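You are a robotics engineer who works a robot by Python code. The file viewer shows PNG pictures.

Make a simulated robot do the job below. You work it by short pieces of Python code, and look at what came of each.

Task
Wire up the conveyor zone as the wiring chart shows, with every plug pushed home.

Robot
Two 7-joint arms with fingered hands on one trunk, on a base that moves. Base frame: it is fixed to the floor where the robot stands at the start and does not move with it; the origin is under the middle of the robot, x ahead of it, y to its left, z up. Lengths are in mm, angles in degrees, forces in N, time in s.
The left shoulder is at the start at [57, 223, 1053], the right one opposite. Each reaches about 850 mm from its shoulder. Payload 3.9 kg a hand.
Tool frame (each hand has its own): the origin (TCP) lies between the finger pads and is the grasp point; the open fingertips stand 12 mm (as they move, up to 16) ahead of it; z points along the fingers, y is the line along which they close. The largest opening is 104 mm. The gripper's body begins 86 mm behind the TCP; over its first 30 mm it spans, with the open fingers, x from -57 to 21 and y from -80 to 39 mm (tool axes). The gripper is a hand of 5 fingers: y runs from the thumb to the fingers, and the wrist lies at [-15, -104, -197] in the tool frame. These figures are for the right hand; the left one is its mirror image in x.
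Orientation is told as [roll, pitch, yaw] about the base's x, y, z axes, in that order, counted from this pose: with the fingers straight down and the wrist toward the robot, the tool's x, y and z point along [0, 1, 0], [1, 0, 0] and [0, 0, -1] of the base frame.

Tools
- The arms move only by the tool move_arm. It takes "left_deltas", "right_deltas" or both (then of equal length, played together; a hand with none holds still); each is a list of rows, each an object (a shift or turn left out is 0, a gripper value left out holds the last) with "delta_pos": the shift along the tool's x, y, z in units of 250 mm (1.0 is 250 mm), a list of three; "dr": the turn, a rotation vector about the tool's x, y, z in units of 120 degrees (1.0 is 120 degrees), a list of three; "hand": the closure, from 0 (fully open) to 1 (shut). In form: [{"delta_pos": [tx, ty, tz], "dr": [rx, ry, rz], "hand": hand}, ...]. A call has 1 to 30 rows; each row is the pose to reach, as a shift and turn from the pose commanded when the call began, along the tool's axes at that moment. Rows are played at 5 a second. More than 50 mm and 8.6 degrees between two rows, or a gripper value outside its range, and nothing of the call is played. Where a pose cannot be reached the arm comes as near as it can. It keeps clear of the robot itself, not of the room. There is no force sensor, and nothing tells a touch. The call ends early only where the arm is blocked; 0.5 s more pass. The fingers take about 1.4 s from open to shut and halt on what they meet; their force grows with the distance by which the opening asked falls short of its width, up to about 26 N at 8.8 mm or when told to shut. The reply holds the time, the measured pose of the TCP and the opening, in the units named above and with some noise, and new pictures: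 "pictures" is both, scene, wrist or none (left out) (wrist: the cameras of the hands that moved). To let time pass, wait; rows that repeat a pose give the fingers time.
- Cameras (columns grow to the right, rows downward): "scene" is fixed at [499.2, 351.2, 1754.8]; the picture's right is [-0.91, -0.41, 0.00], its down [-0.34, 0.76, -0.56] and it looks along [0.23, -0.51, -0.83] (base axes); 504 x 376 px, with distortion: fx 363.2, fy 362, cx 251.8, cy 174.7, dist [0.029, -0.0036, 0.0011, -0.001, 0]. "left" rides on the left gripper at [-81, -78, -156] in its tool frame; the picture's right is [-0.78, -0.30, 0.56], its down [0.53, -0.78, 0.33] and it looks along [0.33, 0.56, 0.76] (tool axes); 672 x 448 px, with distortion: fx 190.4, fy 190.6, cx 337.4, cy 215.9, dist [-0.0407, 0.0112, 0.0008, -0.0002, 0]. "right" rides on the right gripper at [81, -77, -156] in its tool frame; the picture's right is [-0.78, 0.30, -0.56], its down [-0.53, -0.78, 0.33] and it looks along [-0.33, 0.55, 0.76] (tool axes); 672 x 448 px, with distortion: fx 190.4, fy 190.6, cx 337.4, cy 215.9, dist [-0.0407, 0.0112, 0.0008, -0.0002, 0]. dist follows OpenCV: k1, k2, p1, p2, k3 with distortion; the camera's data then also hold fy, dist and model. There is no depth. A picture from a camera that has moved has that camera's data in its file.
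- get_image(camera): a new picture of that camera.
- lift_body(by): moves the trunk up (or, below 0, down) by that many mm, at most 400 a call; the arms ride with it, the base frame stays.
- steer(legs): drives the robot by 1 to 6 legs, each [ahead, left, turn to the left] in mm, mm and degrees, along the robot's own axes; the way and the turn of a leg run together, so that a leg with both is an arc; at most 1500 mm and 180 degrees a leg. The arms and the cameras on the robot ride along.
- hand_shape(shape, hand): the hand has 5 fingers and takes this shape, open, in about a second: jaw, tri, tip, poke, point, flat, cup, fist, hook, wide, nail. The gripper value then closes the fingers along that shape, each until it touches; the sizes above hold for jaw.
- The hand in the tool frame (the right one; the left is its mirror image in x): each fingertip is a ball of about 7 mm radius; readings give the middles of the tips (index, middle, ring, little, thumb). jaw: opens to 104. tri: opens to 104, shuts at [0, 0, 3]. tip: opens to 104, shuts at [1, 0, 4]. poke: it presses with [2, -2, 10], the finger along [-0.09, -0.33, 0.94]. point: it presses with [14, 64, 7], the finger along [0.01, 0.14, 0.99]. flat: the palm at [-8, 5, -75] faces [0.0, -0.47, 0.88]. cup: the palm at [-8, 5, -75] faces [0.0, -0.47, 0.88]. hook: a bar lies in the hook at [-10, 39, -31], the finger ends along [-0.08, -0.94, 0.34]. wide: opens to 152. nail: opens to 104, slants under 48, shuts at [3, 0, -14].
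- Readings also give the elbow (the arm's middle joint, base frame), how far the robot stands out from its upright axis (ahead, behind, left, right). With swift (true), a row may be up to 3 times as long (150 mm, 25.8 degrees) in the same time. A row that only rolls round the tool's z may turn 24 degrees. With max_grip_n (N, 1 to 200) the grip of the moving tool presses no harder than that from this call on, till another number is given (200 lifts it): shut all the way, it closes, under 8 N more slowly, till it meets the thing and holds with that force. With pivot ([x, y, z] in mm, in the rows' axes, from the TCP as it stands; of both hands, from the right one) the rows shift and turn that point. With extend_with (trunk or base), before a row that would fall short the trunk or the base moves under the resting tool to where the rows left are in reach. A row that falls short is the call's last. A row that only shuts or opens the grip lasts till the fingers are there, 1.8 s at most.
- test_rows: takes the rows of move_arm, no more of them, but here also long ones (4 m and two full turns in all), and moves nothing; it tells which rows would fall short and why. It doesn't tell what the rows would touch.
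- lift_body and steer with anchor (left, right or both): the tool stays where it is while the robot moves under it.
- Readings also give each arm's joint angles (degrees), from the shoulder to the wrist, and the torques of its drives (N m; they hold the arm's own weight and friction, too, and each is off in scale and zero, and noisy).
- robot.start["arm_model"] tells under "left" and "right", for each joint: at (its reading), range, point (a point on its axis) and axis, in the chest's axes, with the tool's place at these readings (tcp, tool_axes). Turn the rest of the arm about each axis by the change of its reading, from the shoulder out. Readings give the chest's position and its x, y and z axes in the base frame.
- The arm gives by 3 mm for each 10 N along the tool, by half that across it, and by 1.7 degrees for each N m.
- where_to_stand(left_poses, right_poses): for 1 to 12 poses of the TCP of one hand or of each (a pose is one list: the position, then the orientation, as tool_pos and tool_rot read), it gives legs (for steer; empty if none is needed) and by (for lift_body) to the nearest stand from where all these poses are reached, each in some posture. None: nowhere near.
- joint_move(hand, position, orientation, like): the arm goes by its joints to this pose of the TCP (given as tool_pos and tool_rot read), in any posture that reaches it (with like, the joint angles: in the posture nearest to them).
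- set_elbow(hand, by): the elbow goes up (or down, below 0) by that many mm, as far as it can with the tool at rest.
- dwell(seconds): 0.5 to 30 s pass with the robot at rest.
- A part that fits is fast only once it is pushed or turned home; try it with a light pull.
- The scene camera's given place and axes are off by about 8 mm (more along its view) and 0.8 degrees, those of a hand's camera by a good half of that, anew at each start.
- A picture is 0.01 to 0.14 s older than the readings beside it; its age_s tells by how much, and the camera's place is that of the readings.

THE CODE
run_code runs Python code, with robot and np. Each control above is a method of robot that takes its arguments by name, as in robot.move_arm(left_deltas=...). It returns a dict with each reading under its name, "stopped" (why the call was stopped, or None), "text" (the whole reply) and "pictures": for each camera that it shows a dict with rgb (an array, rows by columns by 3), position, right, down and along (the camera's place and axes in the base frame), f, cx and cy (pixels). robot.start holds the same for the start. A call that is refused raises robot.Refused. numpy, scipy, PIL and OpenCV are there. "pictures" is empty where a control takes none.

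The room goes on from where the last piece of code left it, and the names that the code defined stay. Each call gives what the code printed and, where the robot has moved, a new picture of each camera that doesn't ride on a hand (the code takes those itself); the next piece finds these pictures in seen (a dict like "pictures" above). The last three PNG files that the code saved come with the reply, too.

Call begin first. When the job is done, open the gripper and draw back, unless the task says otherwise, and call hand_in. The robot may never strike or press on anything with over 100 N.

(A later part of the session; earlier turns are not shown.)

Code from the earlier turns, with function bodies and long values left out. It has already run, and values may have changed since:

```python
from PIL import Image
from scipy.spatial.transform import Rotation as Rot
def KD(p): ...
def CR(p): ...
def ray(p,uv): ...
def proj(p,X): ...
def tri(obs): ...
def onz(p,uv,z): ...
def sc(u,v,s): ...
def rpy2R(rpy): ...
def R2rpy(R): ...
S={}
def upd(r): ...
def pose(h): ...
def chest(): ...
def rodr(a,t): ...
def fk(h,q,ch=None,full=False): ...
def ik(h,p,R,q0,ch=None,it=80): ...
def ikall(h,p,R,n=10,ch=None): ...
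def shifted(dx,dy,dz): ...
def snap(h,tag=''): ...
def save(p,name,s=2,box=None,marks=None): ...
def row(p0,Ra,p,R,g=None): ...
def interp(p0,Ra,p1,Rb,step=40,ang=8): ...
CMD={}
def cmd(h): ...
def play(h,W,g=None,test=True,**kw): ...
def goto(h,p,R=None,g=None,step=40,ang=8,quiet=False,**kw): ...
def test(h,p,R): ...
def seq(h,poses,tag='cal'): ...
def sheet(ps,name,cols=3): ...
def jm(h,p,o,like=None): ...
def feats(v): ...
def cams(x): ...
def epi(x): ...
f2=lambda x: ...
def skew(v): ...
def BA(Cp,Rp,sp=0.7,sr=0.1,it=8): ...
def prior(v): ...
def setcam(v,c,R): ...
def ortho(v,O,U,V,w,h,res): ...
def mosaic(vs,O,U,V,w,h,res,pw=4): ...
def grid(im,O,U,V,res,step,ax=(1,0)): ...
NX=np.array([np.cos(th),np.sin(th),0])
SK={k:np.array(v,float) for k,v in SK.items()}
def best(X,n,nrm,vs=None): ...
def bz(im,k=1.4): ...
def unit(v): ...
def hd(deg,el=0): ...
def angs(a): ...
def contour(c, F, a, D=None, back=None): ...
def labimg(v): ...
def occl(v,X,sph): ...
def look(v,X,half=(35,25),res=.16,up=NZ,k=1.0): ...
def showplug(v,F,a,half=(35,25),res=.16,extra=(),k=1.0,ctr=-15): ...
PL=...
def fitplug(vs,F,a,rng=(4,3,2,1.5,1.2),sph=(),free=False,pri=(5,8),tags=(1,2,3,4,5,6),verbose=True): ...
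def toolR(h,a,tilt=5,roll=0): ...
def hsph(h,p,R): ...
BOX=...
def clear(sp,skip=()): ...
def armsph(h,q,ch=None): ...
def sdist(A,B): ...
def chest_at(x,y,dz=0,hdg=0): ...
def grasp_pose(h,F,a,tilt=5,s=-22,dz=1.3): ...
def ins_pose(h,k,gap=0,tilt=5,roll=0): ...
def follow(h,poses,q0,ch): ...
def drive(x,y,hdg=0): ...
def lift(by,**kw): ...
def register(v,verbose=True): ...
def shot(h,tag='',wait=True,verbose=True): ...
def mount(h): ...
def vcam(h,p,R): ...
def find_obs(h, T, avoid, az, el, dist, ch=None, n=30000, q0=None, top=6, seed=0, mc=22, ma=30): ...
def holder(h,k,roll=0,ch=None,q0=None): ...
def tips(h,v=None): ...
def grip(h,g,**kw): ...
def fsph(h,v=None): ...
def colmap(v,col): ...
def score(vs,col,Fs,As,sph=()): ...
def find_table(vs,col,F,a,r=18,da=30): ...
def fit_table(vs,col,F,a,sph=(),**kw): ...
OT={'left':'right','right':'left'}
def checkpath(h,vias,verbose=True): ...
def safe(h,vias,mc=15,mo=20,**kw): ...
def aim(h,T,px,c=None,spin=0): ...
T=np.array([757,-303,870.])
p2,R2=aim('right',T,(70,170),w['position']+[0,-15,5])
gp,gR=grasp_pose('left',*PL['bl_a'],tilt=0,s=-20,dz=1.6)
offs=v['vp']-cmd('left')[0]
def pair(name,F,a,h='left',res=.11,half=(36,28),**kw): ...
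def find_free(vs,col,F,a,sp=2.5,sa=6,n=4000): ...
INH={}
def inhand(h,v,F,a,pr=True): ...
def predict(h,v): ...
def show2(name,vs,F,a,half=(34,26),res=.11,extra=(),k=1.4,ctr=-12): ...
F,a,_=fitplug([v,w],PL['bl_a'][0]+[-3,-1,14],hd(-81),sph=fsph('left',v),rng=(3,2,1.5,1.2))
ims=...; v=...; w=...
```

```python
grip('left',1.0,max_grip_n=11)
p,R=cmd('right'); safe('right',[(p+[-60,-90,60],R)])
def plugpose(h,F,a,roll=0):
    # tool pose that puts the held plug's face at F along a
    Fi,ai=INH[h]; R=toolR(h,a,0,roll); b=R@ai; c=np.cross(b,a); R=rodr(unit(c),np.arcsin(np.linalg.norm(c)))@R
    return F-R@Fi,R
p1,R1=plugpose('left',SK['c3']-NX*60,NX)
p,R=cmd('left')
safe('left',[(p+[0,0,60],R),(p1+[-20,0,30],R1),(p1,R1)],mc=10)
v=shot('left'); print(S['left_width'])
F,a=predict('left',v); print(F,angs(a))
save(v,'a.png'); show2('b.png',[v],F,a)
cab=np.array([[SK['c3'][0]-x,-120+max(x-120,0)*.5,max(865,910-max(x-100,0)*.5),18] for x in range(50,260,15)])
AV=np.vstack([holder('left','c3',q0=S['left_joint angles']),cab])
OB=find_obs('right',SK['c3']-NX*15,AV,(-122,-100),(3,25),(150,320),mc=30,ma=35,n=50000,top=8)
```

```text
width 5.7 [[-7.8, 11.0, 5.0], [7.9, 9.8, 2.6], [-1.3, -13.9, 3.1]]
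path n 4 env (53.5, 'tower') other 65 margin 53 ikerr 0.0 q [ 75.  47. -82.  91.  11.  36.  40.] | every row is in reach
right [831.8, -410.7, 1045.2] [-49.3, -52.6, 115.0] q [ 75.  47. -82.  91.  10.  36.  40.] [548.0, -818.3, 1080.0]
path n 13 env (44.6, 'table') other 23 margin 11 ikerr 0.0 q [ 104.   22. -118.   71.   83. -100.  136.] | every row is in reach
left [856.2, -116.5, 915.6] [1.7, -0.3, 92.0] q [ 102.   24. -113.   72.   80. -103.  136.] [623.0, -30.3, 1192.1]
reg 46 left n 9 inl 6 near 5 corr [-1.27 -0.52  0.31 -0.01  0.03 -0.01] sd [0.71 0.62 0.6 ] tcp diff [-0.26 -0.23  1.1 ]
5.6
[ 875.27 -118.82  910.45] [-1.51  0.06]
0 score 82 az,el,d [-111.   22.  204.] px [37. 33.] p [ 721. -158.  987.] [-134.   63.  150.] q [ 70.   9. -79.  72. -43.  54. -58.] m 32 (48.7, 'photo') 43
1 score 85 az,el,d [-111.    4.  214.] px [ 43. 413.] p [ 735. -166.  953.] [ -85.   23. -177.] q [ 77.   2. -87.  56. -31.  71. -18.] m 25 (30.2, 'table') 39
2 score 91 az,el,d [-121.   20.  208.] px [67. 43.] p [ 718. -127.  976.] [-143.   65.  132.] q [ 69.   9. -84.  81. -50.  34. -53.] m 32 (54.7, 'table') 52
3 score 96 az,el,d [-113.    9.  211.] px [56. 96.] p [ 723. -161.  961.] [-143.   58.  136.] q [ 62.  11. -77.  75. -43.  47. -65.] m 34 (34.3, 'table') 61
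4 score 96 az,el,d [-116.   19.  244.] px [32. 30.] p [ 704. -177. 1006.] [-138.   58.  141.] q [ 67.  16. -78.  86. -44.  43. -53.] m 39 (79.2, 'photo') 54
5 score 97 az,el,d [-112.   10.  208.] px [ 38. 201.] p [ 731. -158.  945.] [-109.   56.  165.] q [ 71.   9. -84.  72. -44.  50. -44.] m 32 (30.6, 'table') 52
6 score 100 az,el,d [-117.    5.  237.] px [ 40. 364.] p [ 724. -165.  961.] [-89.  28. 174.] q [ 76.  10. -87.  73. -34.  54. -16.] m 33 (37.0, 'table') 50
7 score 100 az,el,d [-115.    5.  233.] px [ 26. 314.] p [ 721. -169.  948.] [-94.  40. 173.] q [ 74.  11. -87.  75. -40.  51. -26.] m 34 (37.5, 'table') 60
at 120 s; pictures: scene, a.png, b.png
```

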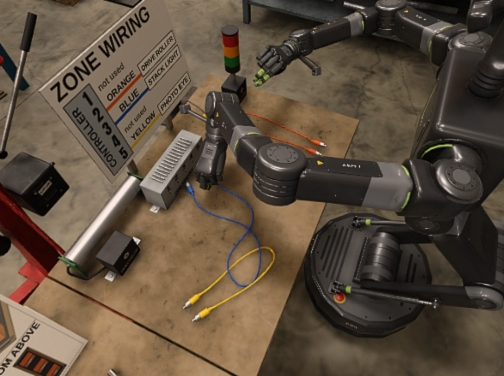

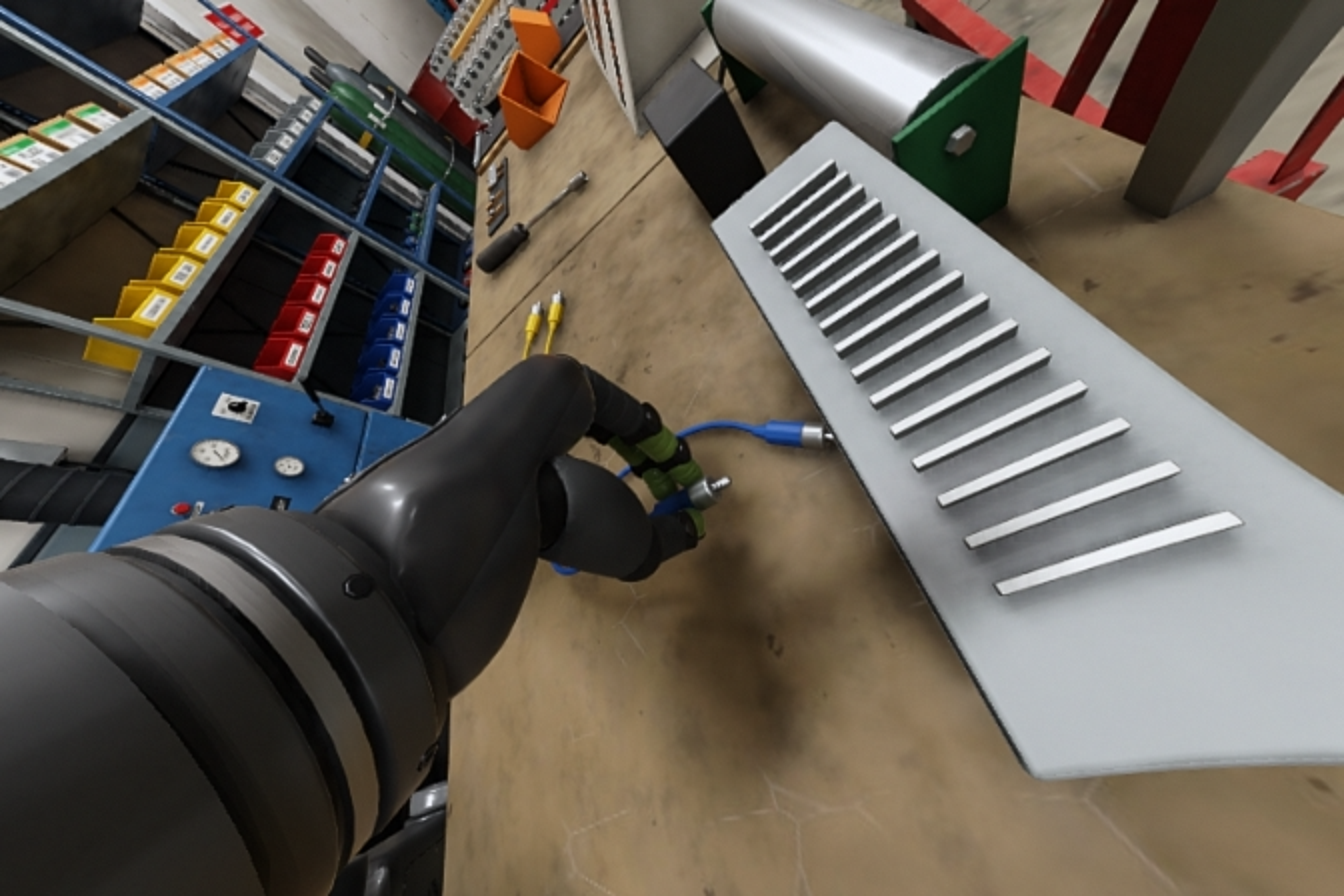

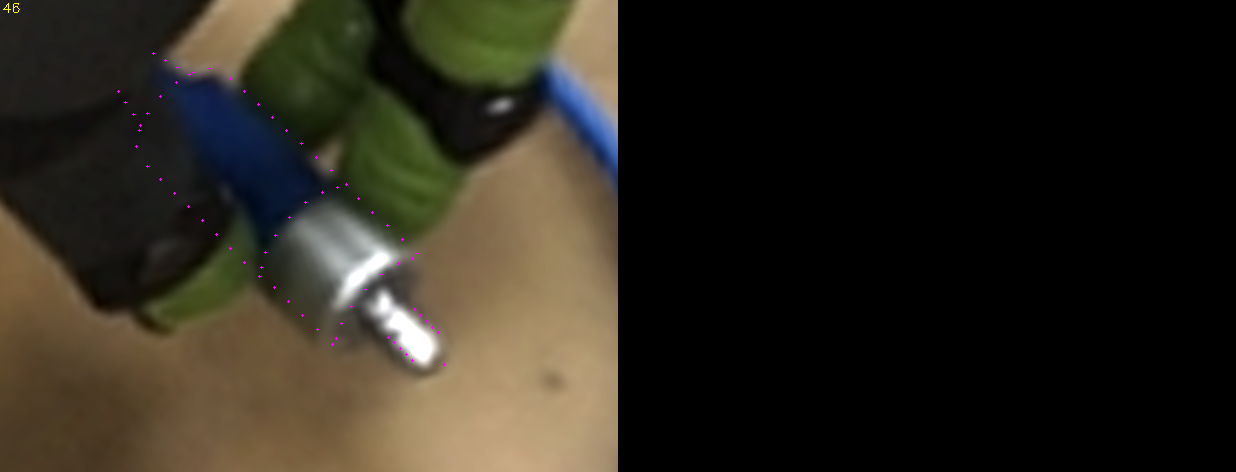

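```python
save(seen['scene'],'c.png',5,(130,110,330,330))
print(onz(v,sc(822,435,2),867),onz(v,sc(770,432,2),867))
p2,R2,q2=OB[0]
p,R=cmd('right')
for via in ([740,-330,1070],[720,-280,1040]):
    checkpath('right',[(np.array(via,float),Rot.from_matrix([R,R2]).mean().as_matrix()),(p2+[-20,-60,10],R2),(p2,R2)])
```

```text
[ 927.32 -104.99  867.  ] [902.7  -87.01 867.  ]
path n 20 env (48.7, 'photo') other 52 margin 32 ikerr 0.0 q [ 70.   9. -78.  72. -45.  55. -58.] | every row is in reach
path n 20 env (31.3, 'table') other 52 margin 32 ikerr 0.0 q [ 70.   9. -78.  72. -44.  54. -58.] | every row is in reach
at 120 s; pictures: scene, c.png
```

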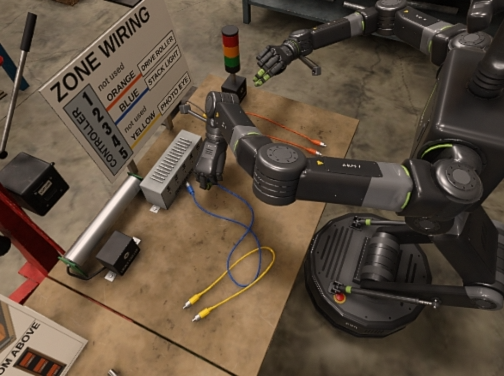

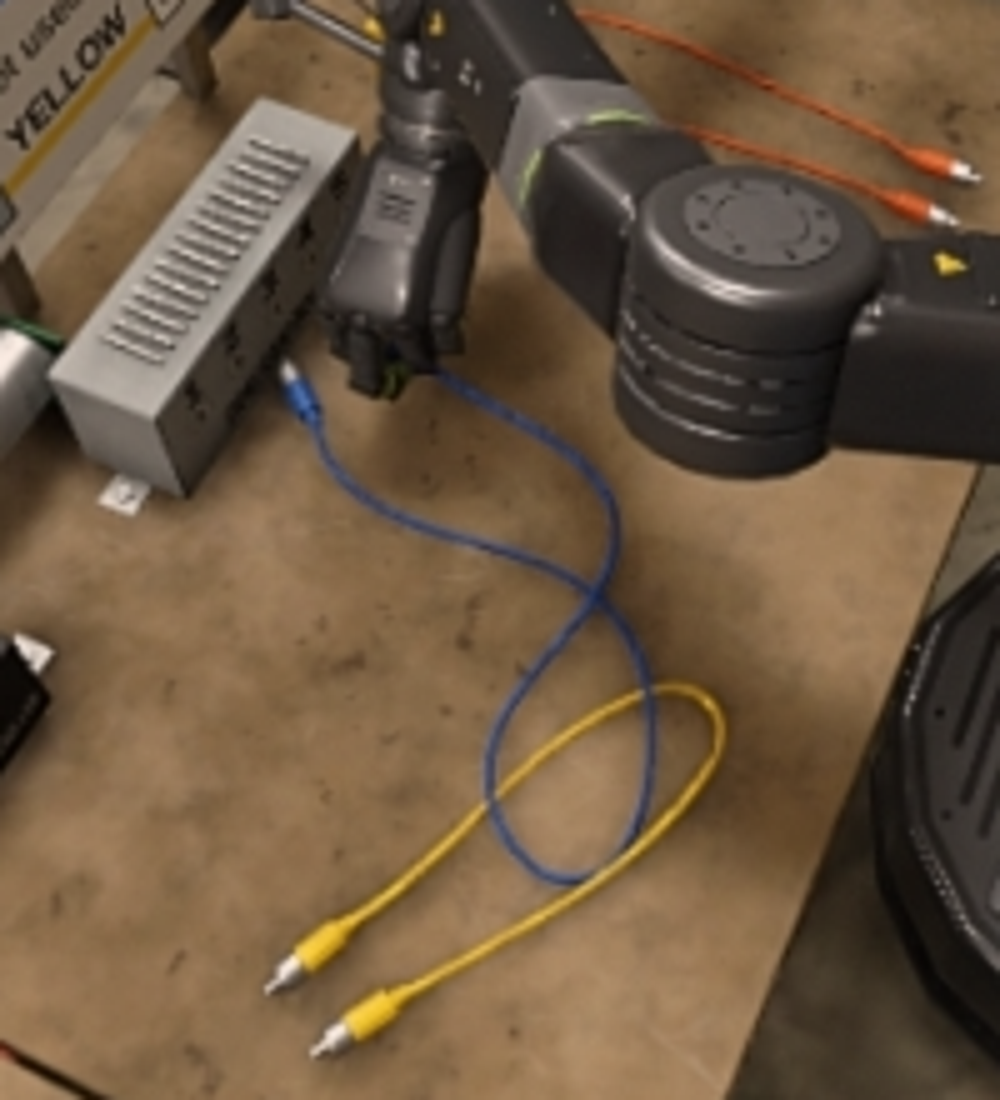

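```python
for by in [-740,-820,-900]:
  for hdg in [0,20]:
   for roll in [0,15,-15]:
    ps=[plugpose('left',SK['stack']-NX*g,NX,roll) for g in (110,0)]
    print(by,hdg,roll,follow('left',ps,S['left_joint angles'],chest_at(310,by,0,hdg)),clear(hsph('left',*ps[1]),['stack']),(ps[1][0]+ps[1][1]@[15,-104,-197]).round())
```

```text
-740 0 0 [([111, 28, -123, 92, 88, -98, 150], 16, 0), ([102, 15, -119, 56, 84, -98, 129], 17, 0)] (-1.1, 'tower') [ 904. -598. 1113.]
-740 0 15 [([111, 17, -131, 88, 89, -104, 155], 10, 0), ([99, 7, -124, 50, 79, -104, 131], 10, 0)] (-0.1, 'tower') [ 903. -647. 1079.]
-740 0 -15 [([108, 39, -115, 94, 90, -93, 144], 22, 0), ([101, 23, -112, 58, 90, -92, 124], 22, 0)] (-12.3, 'tower') [ 905. -542. 1133.]
-740 20 0 [([104, 1, -117, 68, 86, -98, 136], 17, 0), ([94, -14, -112, 25, 77, -96, 111], 8, 31)] (-1.1, 'tower') [ 904. -598. 1113.]
-740 20 15 [([103, -8, -123, 64, 81, -105, 139], 10, 0), ([92, -16, -116, 25, 66, -102, 115], 6, 63)] (-0.1, 'tower') [ 903. -647. 1079.]
-740 20 -15 [([103, 9, -111, 70, 91, -91, 130], 23, 0), ([95, -10, -107, 25, 87, -92, 106], 12, 22)] (-12.3, 'tower') [ 905. -542. 1133.]
-820 0 0 [([109, 40, -121, 94, 80, -99, 142], 15, 0), ([101, 25, -117, 58, 79, -96, 123], 18, 0)] (-1.1, 'tower') [ 904. -598. 1113.]
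-820 0 15 [([110, 30, -129, 92, 78, -105, 149], 10, 0), ([100, 18, -123, 56, 72, -102, 128], 13, 0)] (-0.1, 'tower') [ 903. -647. 1079.]
-820 0 -15 [([107, 49, -113, 93, 84, -94, 134], 21, 0), ([100, 31, -110, 57, 85, -91, 116], 23, 0)] (-12.3, 'tower') [ 905. -542. 1133.]
-820 20 0 [([104, 11, -116, 70, 80, -96, 129], 19, 0), ([94, -8, -111, 25, 74, -93, 105], 14, 22)] (-1.1, 'tower') [ 904. -598. 1113.]
-820 20 15 [([103, 3, -122, 69, 75, -102, 135], 12, 0), ([92, -13, -115, 25, 63, -97, 110], 9, 25)] (-0.1, 'tower') [ 903. -647. 1079.]
-820 20 -15 [([102, 18, -110, 69, 87, -90, 122], 24, 0), ([95, -3, -106, 25, 84, -90, 100], 19, 25)] (-12.3, 'tower') [ 905. -542. 1133.]
-900 0 0 [([107, 51, -118, 92, 72, -99, 132], 16, 0), ([99, 33, -113, 56, 72, -94, 115], 21, 0)] (-1.1, 'tower') [ 904. -598. 1113.]
-900 0 15 [([108, 42, -126, 92, 67, -105, 140], 10, 0), ([98, 27, -119, 57, 65, -99, 122], 16, 0)] (-0.1, 'tower') [ 903. -647. 1079.]
-900 0 -15 [([104, 57, -110, 88, 79, -93, 122], 21, 0), ([98, 37, -107, 51, 81, -90, 106], 25, 0)] (-12.3, 'tower') [ 905. -542. 1133.]
-900 20 0 [([101, 19, -114, 68, 74, -94, 120], 21, 0), ([93, -1, -108, 25, 70, -89, 100], 21, 27)] (-1.1, 'tower') [ 904. -598. 1113.]
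-900 20 15 [([101, 13, -119, 69, 66, -100, 128], 15, 0), ([91, -6, -112, 25, 58, -92, 106], 17, 25)] (-0.1, 'tower') [ 903. -647. 1079.]
-900 20 -15 [([100, 24, -108, 64, 83, -89, 111], 25, 0), ([94, 4, -105, 25, 82, -88, 93], 22, 36)] (-12.3, 'tower') [ 905. -542. 1133.]
at 120 s; pictures: none, as the robot has not moved
```

```python
p,R=cmd('left'); goto('left',p+[-35,0,10],step=10)
drive(245,-370)
print(clear(armsph('left',S['left_joint angles'])+[0,-300,0,0]))
drive(245,-590)
v=shot('left'); print(S['left_width']); save(v,'a.png')
```

```text
left [ 820.1 -116.4  926.3] [1.5, 0.0, 92.2] err [-2.19  0.83  0.53] 0.16 w 6.0 q [ 106   29 -114   84   82 -104  143] elb [ 614.   -7. 1205.]
base [243.8, -374.2, -0.0] [771.2, -114.0, 924.5] [782.1, -409.0, 1044.6]
(40.1, 'tower')
base [242.1, -589.9, 0.2] [771.9, -333.6, 926.3] [781.6, -627.1, 1046.7]
reg 47 left n 30 inl 21 near 19 corr [-1.2  -1.3   1.02 -0.08  0.01  0.08] sd [0.58 0.35 0.49] tcp diff [-0.84 -1.86  2.14]
6.0
at 126 s; pictures: scene, a.png
```

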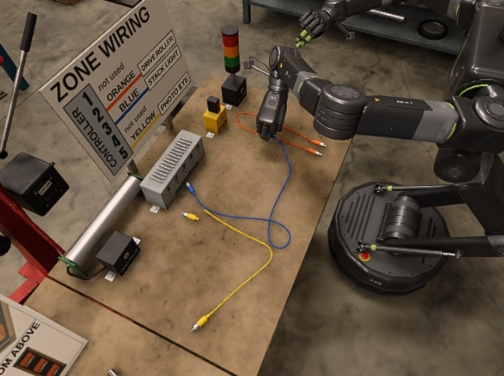

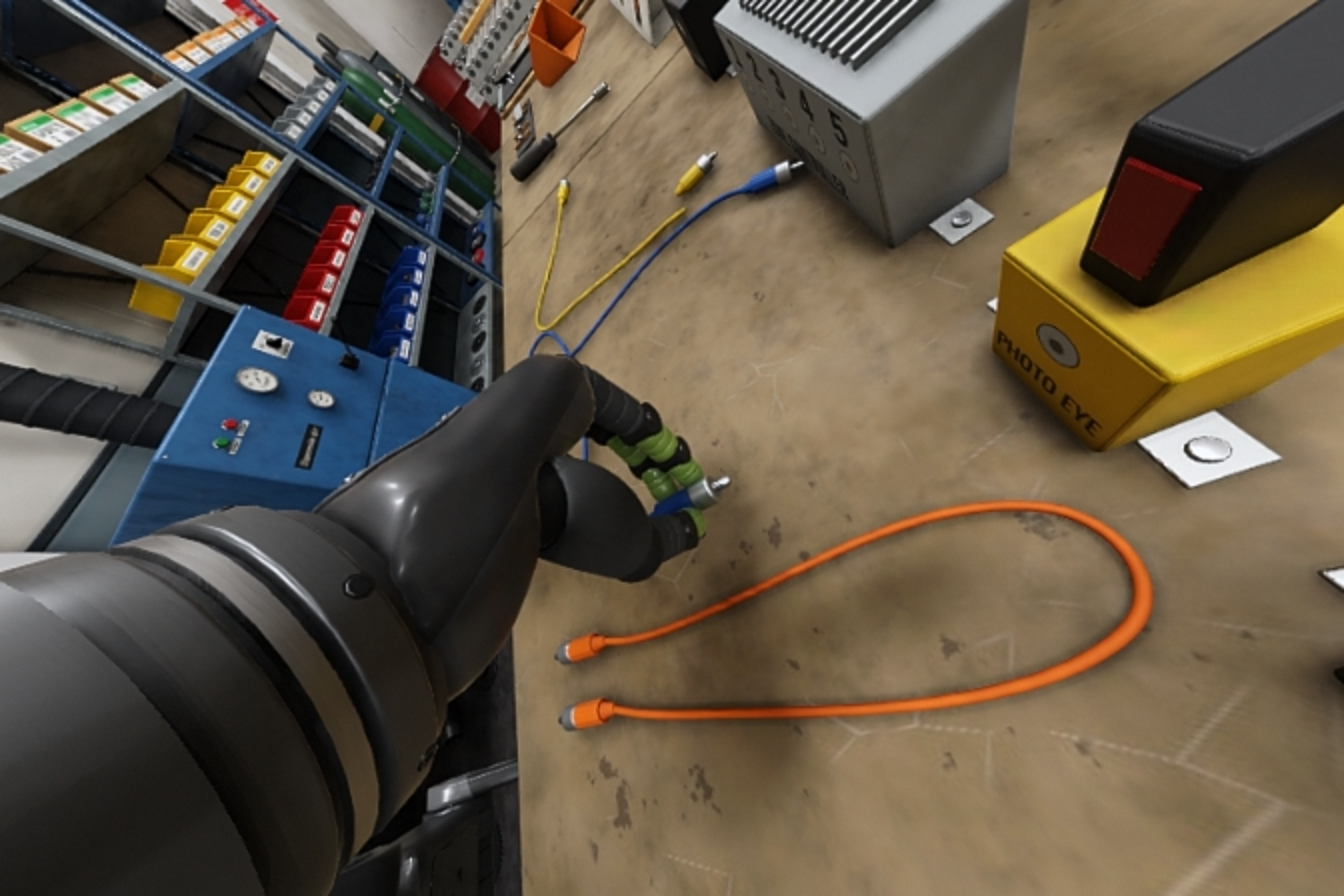

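```python
upd(robot.dwell(seconds=2))
v=shot('left'); s_=snap('scene')
save(v,'a.png',6,(240,50,420,200)); save(s_,'c.png',5,(150,130,330,350))
```

```text
reg 48 left n 38 inl 31 near 28 corr [-1.39 -1.37  0.6  -0.01  0.03  0.04] sd [0.53 0.32 0.38] tcp diff [-0.81 -1.75  1.66]
at 133 s; pictures: scene, a.png, c.png
```

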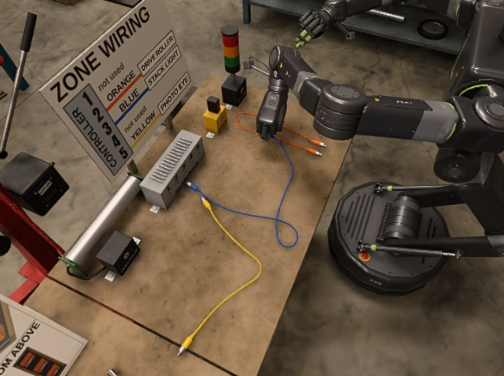

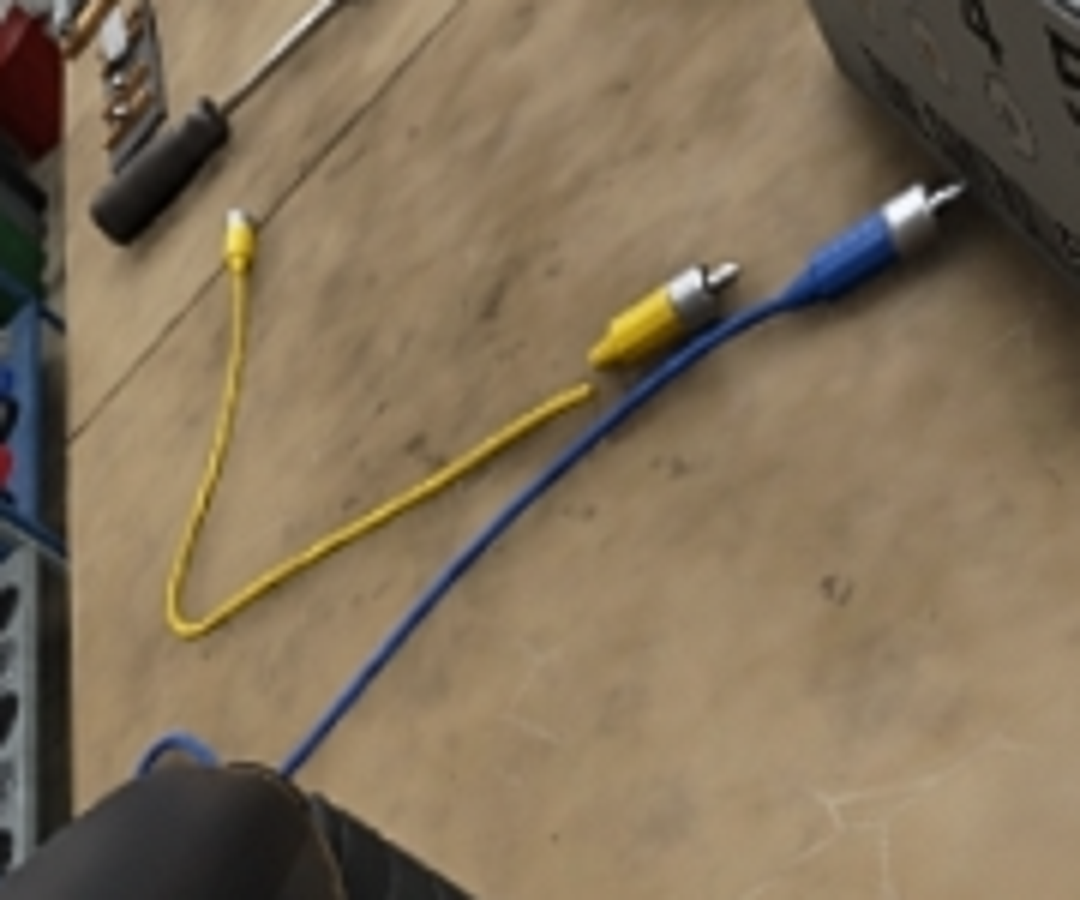

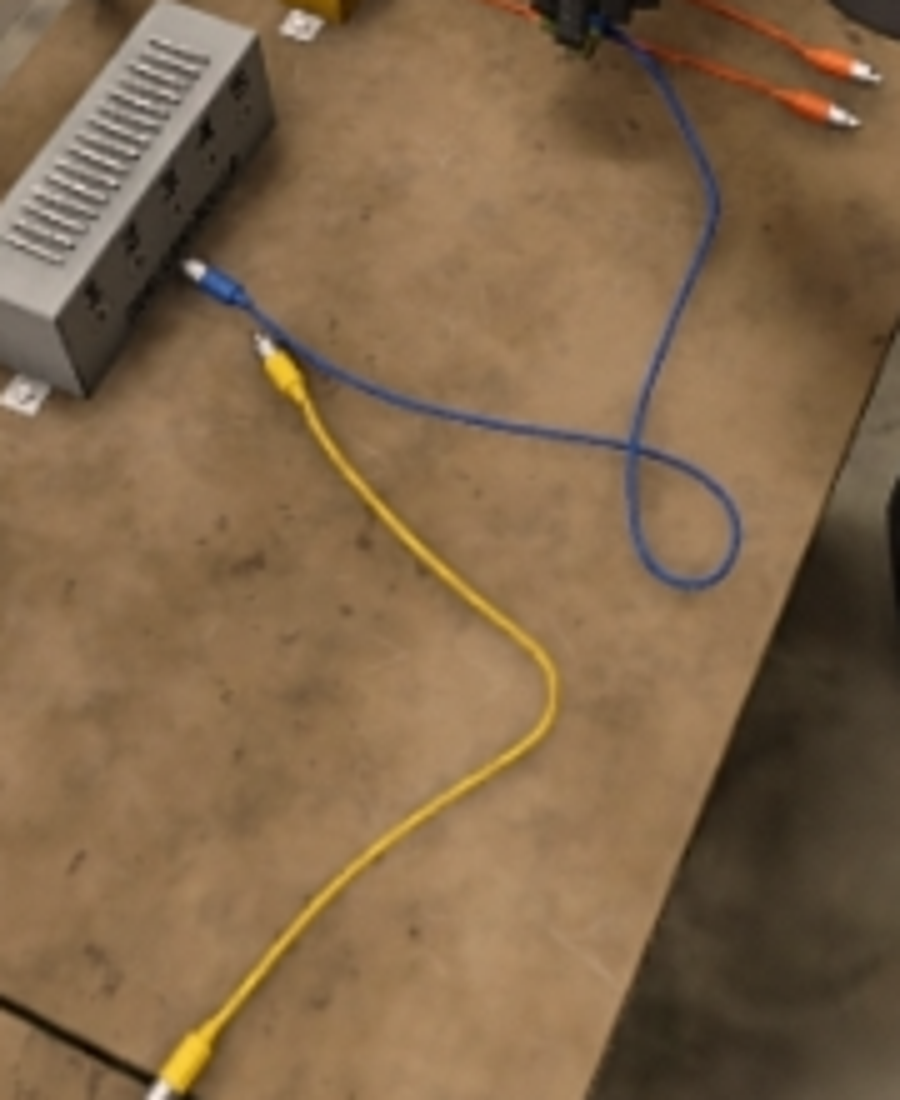

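```python
drive(245,-750)
p,R=cmd('left'); print(p)
# keep the plug in front of the socket while the base goes on
r=upd(robot.steer(legs=[[75,-80,0]],anchor='left')); CMD.clear(); print(S['robot x, y, heading'],S['left_tool_pos'],S['right_tool_pos'],S['left_joint angles'])
v=shot('left'); save(v,'a.png'); print(S['left_width'])
```

```text
base [246.8, -748.8, -0.1] [774.5, -493.8, 925.9] [784.4, -787.9, 1046.7]
[ 774.5 -493.8  925.9]
[323.5, -833.9, -0.3] [772.7, -493.0, 926.5] [857.3, -867.4, 1047.5] [110.0, 47.5, -116.8, 104.4, 77.8, -105.0, 145.1]
reg 50 left n 24 inl 13 near 11 corr [-1.49 -1.3  -0.48  0.01  0.01  0.06] sd [0.76 0.72 0.76] tcp diff [-0.87 -1.11  0.96]
6.4
at 141 s; pictures: scene, a.png
```

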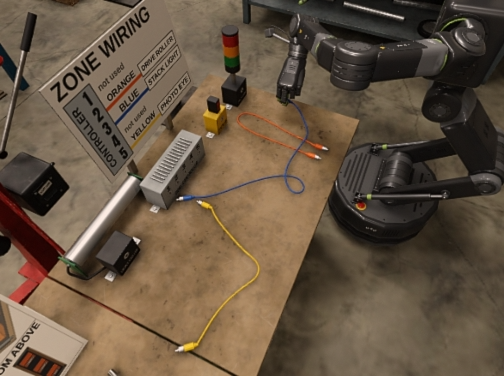

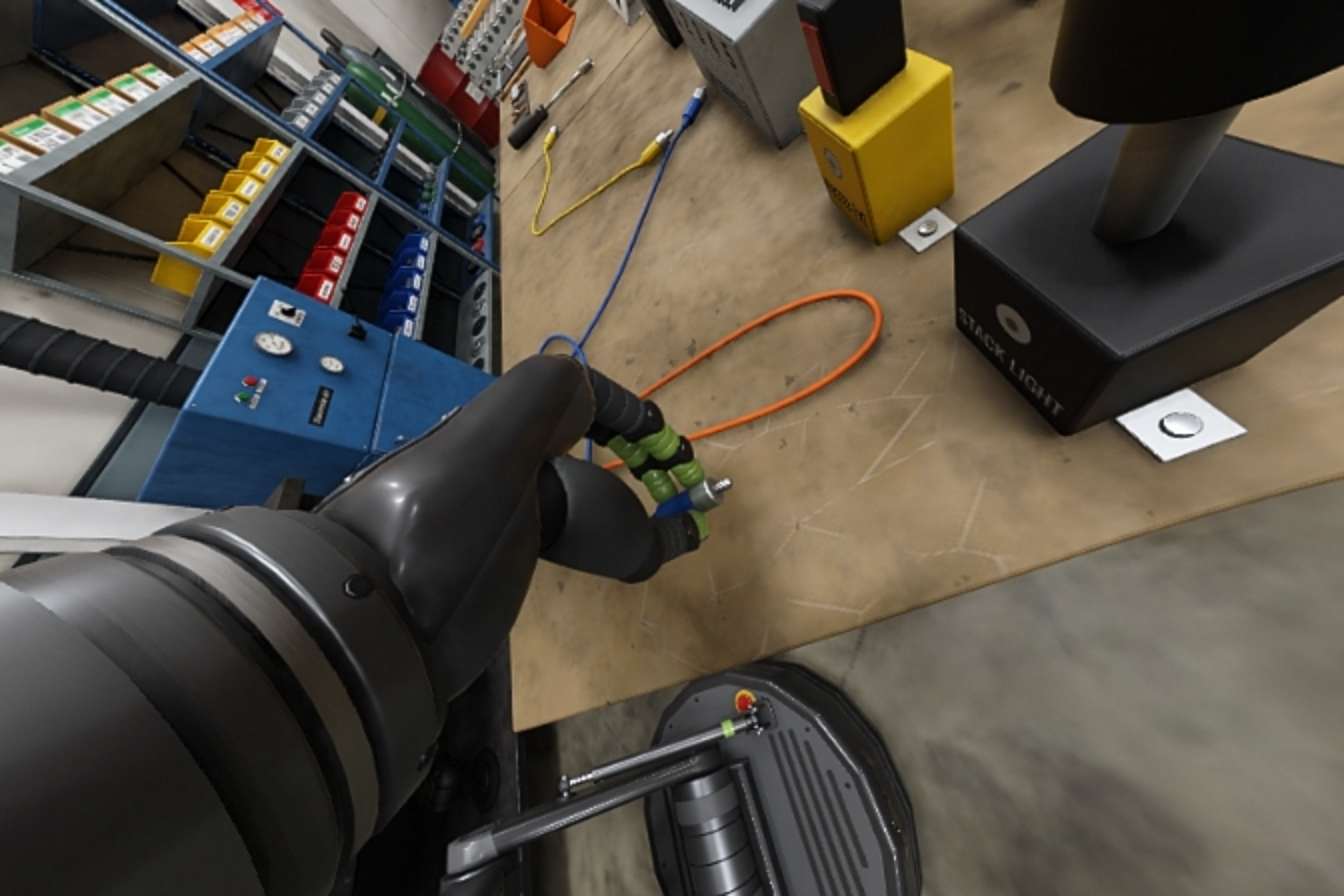

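```python
p,R=cmd('left')
p1,R1=plugpose('left',SK['stack']-NX*45,NX,8)
safe('left',[(p+[15,0,70],R),(p1+[-15,0,65],R1),(p1,R1)],mc=10)
v=shot('left'); print(S['left_width']); save(v,'a.png')
AV=np.vstack([armsph('left',S['left_joint angles']),armsph('left',S['left_joint angles'])+[45,0,0,0]])
OB=find_obs('right',SK['stack']-NX*15,AV,(-118,-102),(-3,15),(140,300),mc=30,ma=35,n=40000,top=8)
print(S['right_tool_pos'],S['right_tool_rot'])
```

```text
path n 6 env (42.7, 'table') other 166 margin 8 ikerr 0.0 q [ 108.   30. -126.   79.   79.  -99.  137.] | every row is in reach
left [867.7, -495.7, 917.3] [1.1, -8.1, 92.3] q [ 106.   31. -121.   79.   76. -102.  136.] [630.8, -449.9, 1203.8]
reg 51 left n 4 inl 2 near 1 corr [-0.41 -0.47 -0.57 -0.14 -0.05 -0.05] sd [0.87 1.06 1.05] tcp diff [-0.87 -0.62  0.1 ]
6.8
0 score 72 az,el,d [-117.   11.  178.] px [26. 51.] p [ 911. -641.  770.] [33.  3. -7.] q [  69.   -7.  -93.   50. -144.   38.  -80.] m 16 (74.1, 'table') 46
1 score 75 az,el,d [-113.    9.  178.] px [30. 88.] p [ 833. -592.  759.] [48. 34. -9.] q [  59.   -9.  -76.   49. -122.   43.  -88.] m 14 (35.5, 'table') 58
2 score 79 az,el,d [-117.   12.  196.] px [27. 49.] p [ 904. -658.  775.] [33.  3. -6.] q [ 53.  -6. -62.  57.  20. -48.  78.] m 17 (88.9, 'table') 52
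3 score 83 az,el,d [-116.   12.  180.] px [ 42. 159.] p [ 865. -603.  766.] [ 47.  24. -21.] q [  64.   -8.  -89.   54. -142.   42.  -56.] m 15 (36.3, 'table') 48
4 score 85 az,el,d [-109.    9.  192.] px [ 29. 143.] p [ 904. -626.  763.] [ 46.  14. -10.] q [  61.   -7.  -81.   46. -140.   32.  -83.] m 16 (63.9, 'table') 62
5 score 87 az,el,d [-107.   11.  190.] px [ 34. 199.] p [ 862. -608.  768.] [ 49.  34. -19.] q [  60.   -7.  -77.   53. -133.   43.  -70.] m 16 (40.8, 'table') 57
6 score 88 az,el,d [-114.   11.  194.] px [ 47. 111.] p [ 917. -642.  776.] [40.  2. -9.] q [ 52.  -9. -59.  52.  16. -40.  83.] m 14 (73.7, 'table') 55
7 score 88 az,el,d [-107.   12.  212.] px [56. 30.] p [ 892. -663.  769.] [36. 14.  7.] q [ 67.  -3. -83.  46.  69. -38.  58.] m 20 (93.9, 'table') 56
[858.4, -868.3, 1046.2] [-49.2, -52.7, 115.0]
at 146 s; pictures: scene, a.png
```

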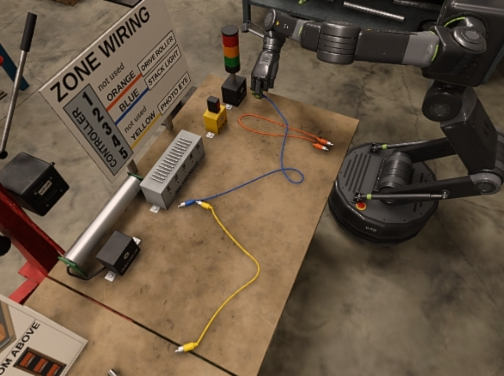

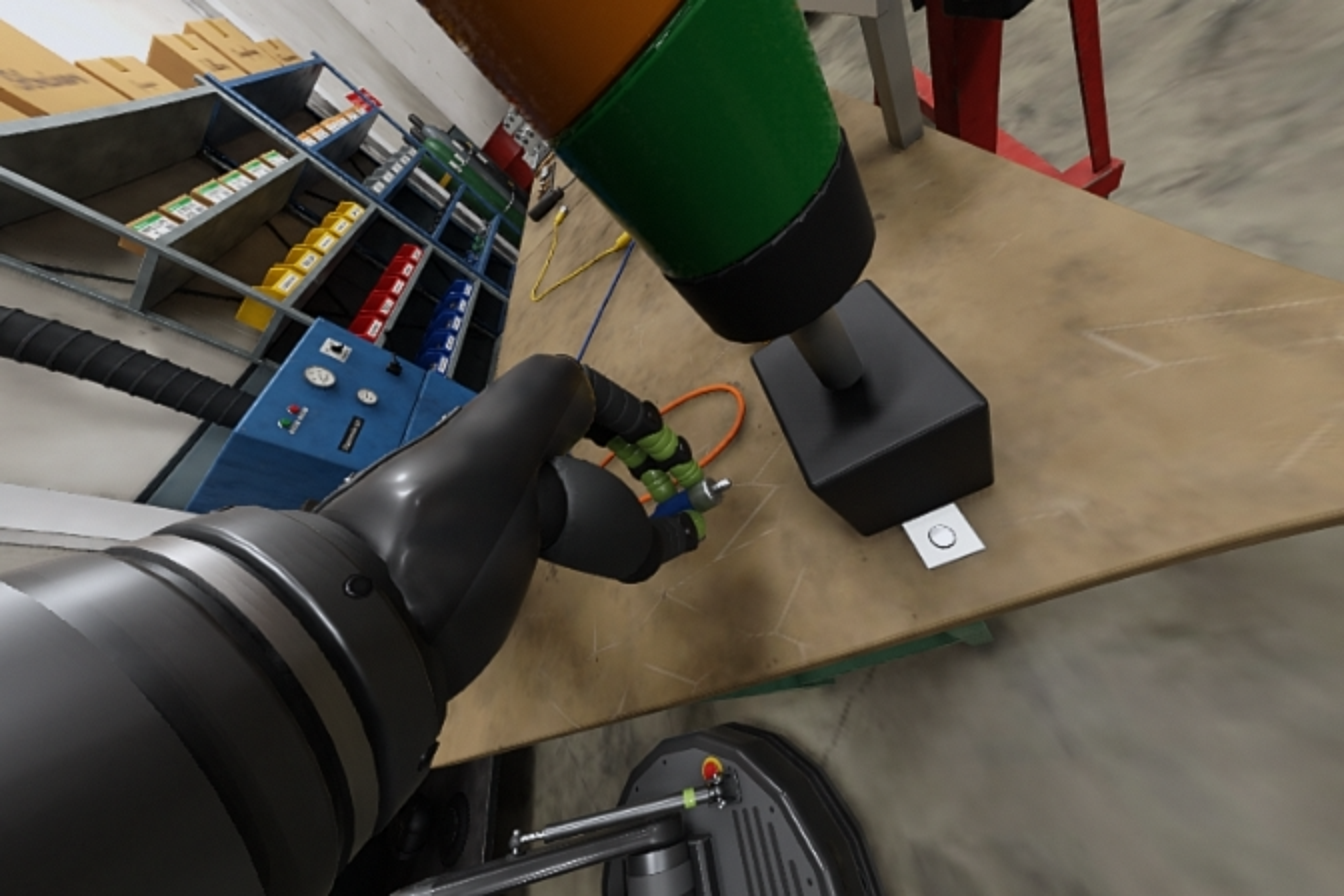

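```python
BOX['trestle']=([570,-570,0],[1100,-400,820]);BOX['trestle2']=([570,130,0],[1100,290,820])
p2,R2,q2=OB[2]
for o_ in (OB[2],OB[6],OB[0]):
    checkpath('right',[(o_[0]+[-30,-200,100],o_[1]),(o_[0],o_[1])])
safe('right',[(p2+[-30,-200,100],R2),(p2,R2)])
w=shot('right'); v=shot('left',wait=False)
F,a=predict('left',v); print(F,angs(a))
save(w,'a.png'); show2('b.png',[w],F,a,(70,45),.125,extra=[SK['stack']],ctr=5)
```

```text
path n 20 env (73.6, 'trestle') other 52 margin 18 ikerr 0.0 q [ 58.  -5. -71.  57.  25. -46.  84.] | every row is in reach
path n 20 env (58.3, 'trestle') other 55 margin 15 ikerr 0.0 q [ 53.  -8. -64.  52.  18. -39.  86.] | every row is in reach
path n 20 env (56.7, 'trestle') other 46 margin 14 ikerr 0.0 q [ 58.  -9. -69.  50.  23. -44.  84.] | every row is in reach
path n 20 env (73.6, 'trestle') other 52 margin 18 ikerr 0.0 q [ 58.  -5. -71.  57.  25. -46.  84.] | every row is in reach
right [905.2, -656.6, 774.7] [32.9, 2.9, -5.8] q [ 58.  -4. -71.  58.  25. -47.  85.] [616.0, -1011.8, 964.5]
reg 52 right n 12 inl 12 near 0 corr [-0.01 -0.04  0.15  0.04  0.08 -0.09] sd [0.99 0.99 1.  ] tcp diff [ 0.35 -0.58  0.54]
reg 53 left n 0 inl 0 near 0 corr [0. 0. 0. 0. 0. 0.] sd [1. 1. 1.] tcp diff [1.74 0.15 0.04]
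[ 885.59 -495.55  912.48] [-1.27  0.03]
at 152 s; pictures: scene, a.png
```

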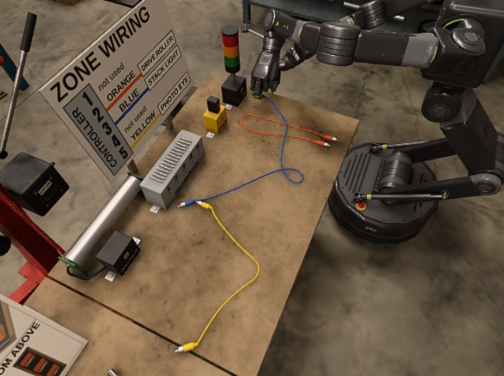

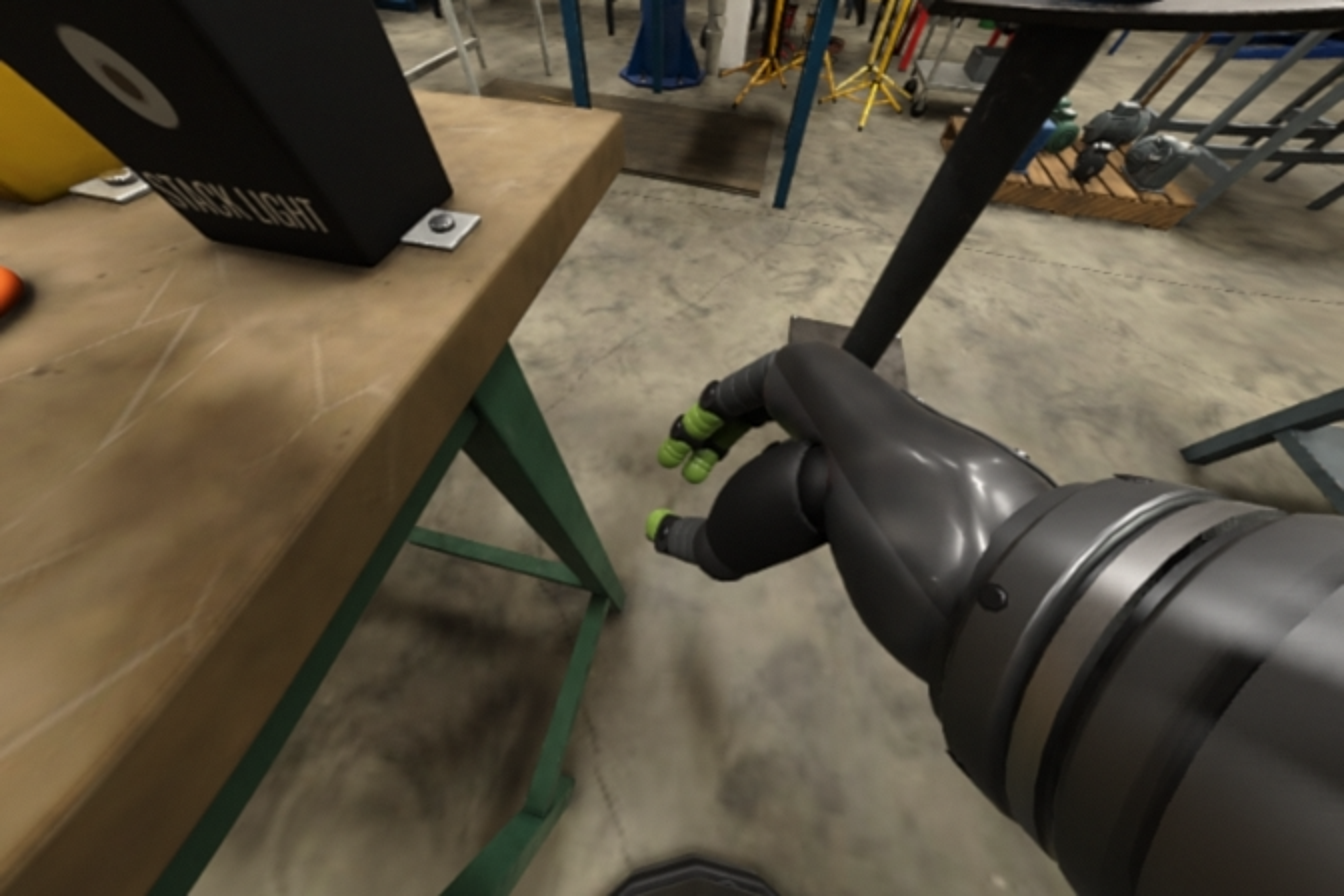

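```python
T=np.array([900,-495,915.])
for px,dc in [((120,110),[0,0,0]),((120,110),[0,-20,-10]),((100,120),[10,-15,-12])]:
    p2,R2=aim('right',T,px,w['position']+dc); checkpath('right',[(p2,R2)]); print(sdist(hsph('right',p2,R2),AV))
p2,R2=aim('right',T,(100,120),w['position']+[10,-15,-12]); safe('right',[(p2,R2)])
w=shot('right'); print(w['position'],angs(unit(w['position']-SK['stack'])))
save(w,'a.png'); Image.fromarray(showplug(w,F,a,(70,45),.125,extra=[SK['stack']],ctr=5,k=1.3)).save('b.png')
```

```text
path n 2 env (33.0, 'trestle') other 54 margin 17 ikerr 0.0 q [ 59.  -6. -72.  50.  34. -30.  77.] | every row is in reach
53.0875545534046
path n 3 env (39.4, 'trestle') other 59 margin 19 ikerr 0.0 q [ 58.  -4. -74.  49.  41. -24.  72.] | every row is in reach
70.65770269806555
path n 3 env (34.8, 'trestle') other 58 margin 16 ikerr 0.0 q [ 59.  -7. -74.  44.  43. -22.  71.] | every row is in reach
68.6942386655779
path n 3 env (34.8, 'trestle') other 58 margin 16 ikerr 0.0 q [ 59.  -7. -74.  44.  43. -22.  71.] | every row is in reach
right [921.9, -620.1, 776.5] [46.9, -0.4, 1.5] q [ 63.  -6. -84.  44.  44. -19.  81.] [628.0, -996.2, 991.0]
reg 54 right n 6 inl 6 near 0 corr [ 0.07 -0.    0.06 -0.   -0.02 -0.13] sd [1.   0.99 0.99] tcp diff [ 1.19 -0.72  0.73]
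[ 840.52 -680.42  938.57] [-115.57    7.92]
at 154 s; pictures: scene, a.png, b.png
```

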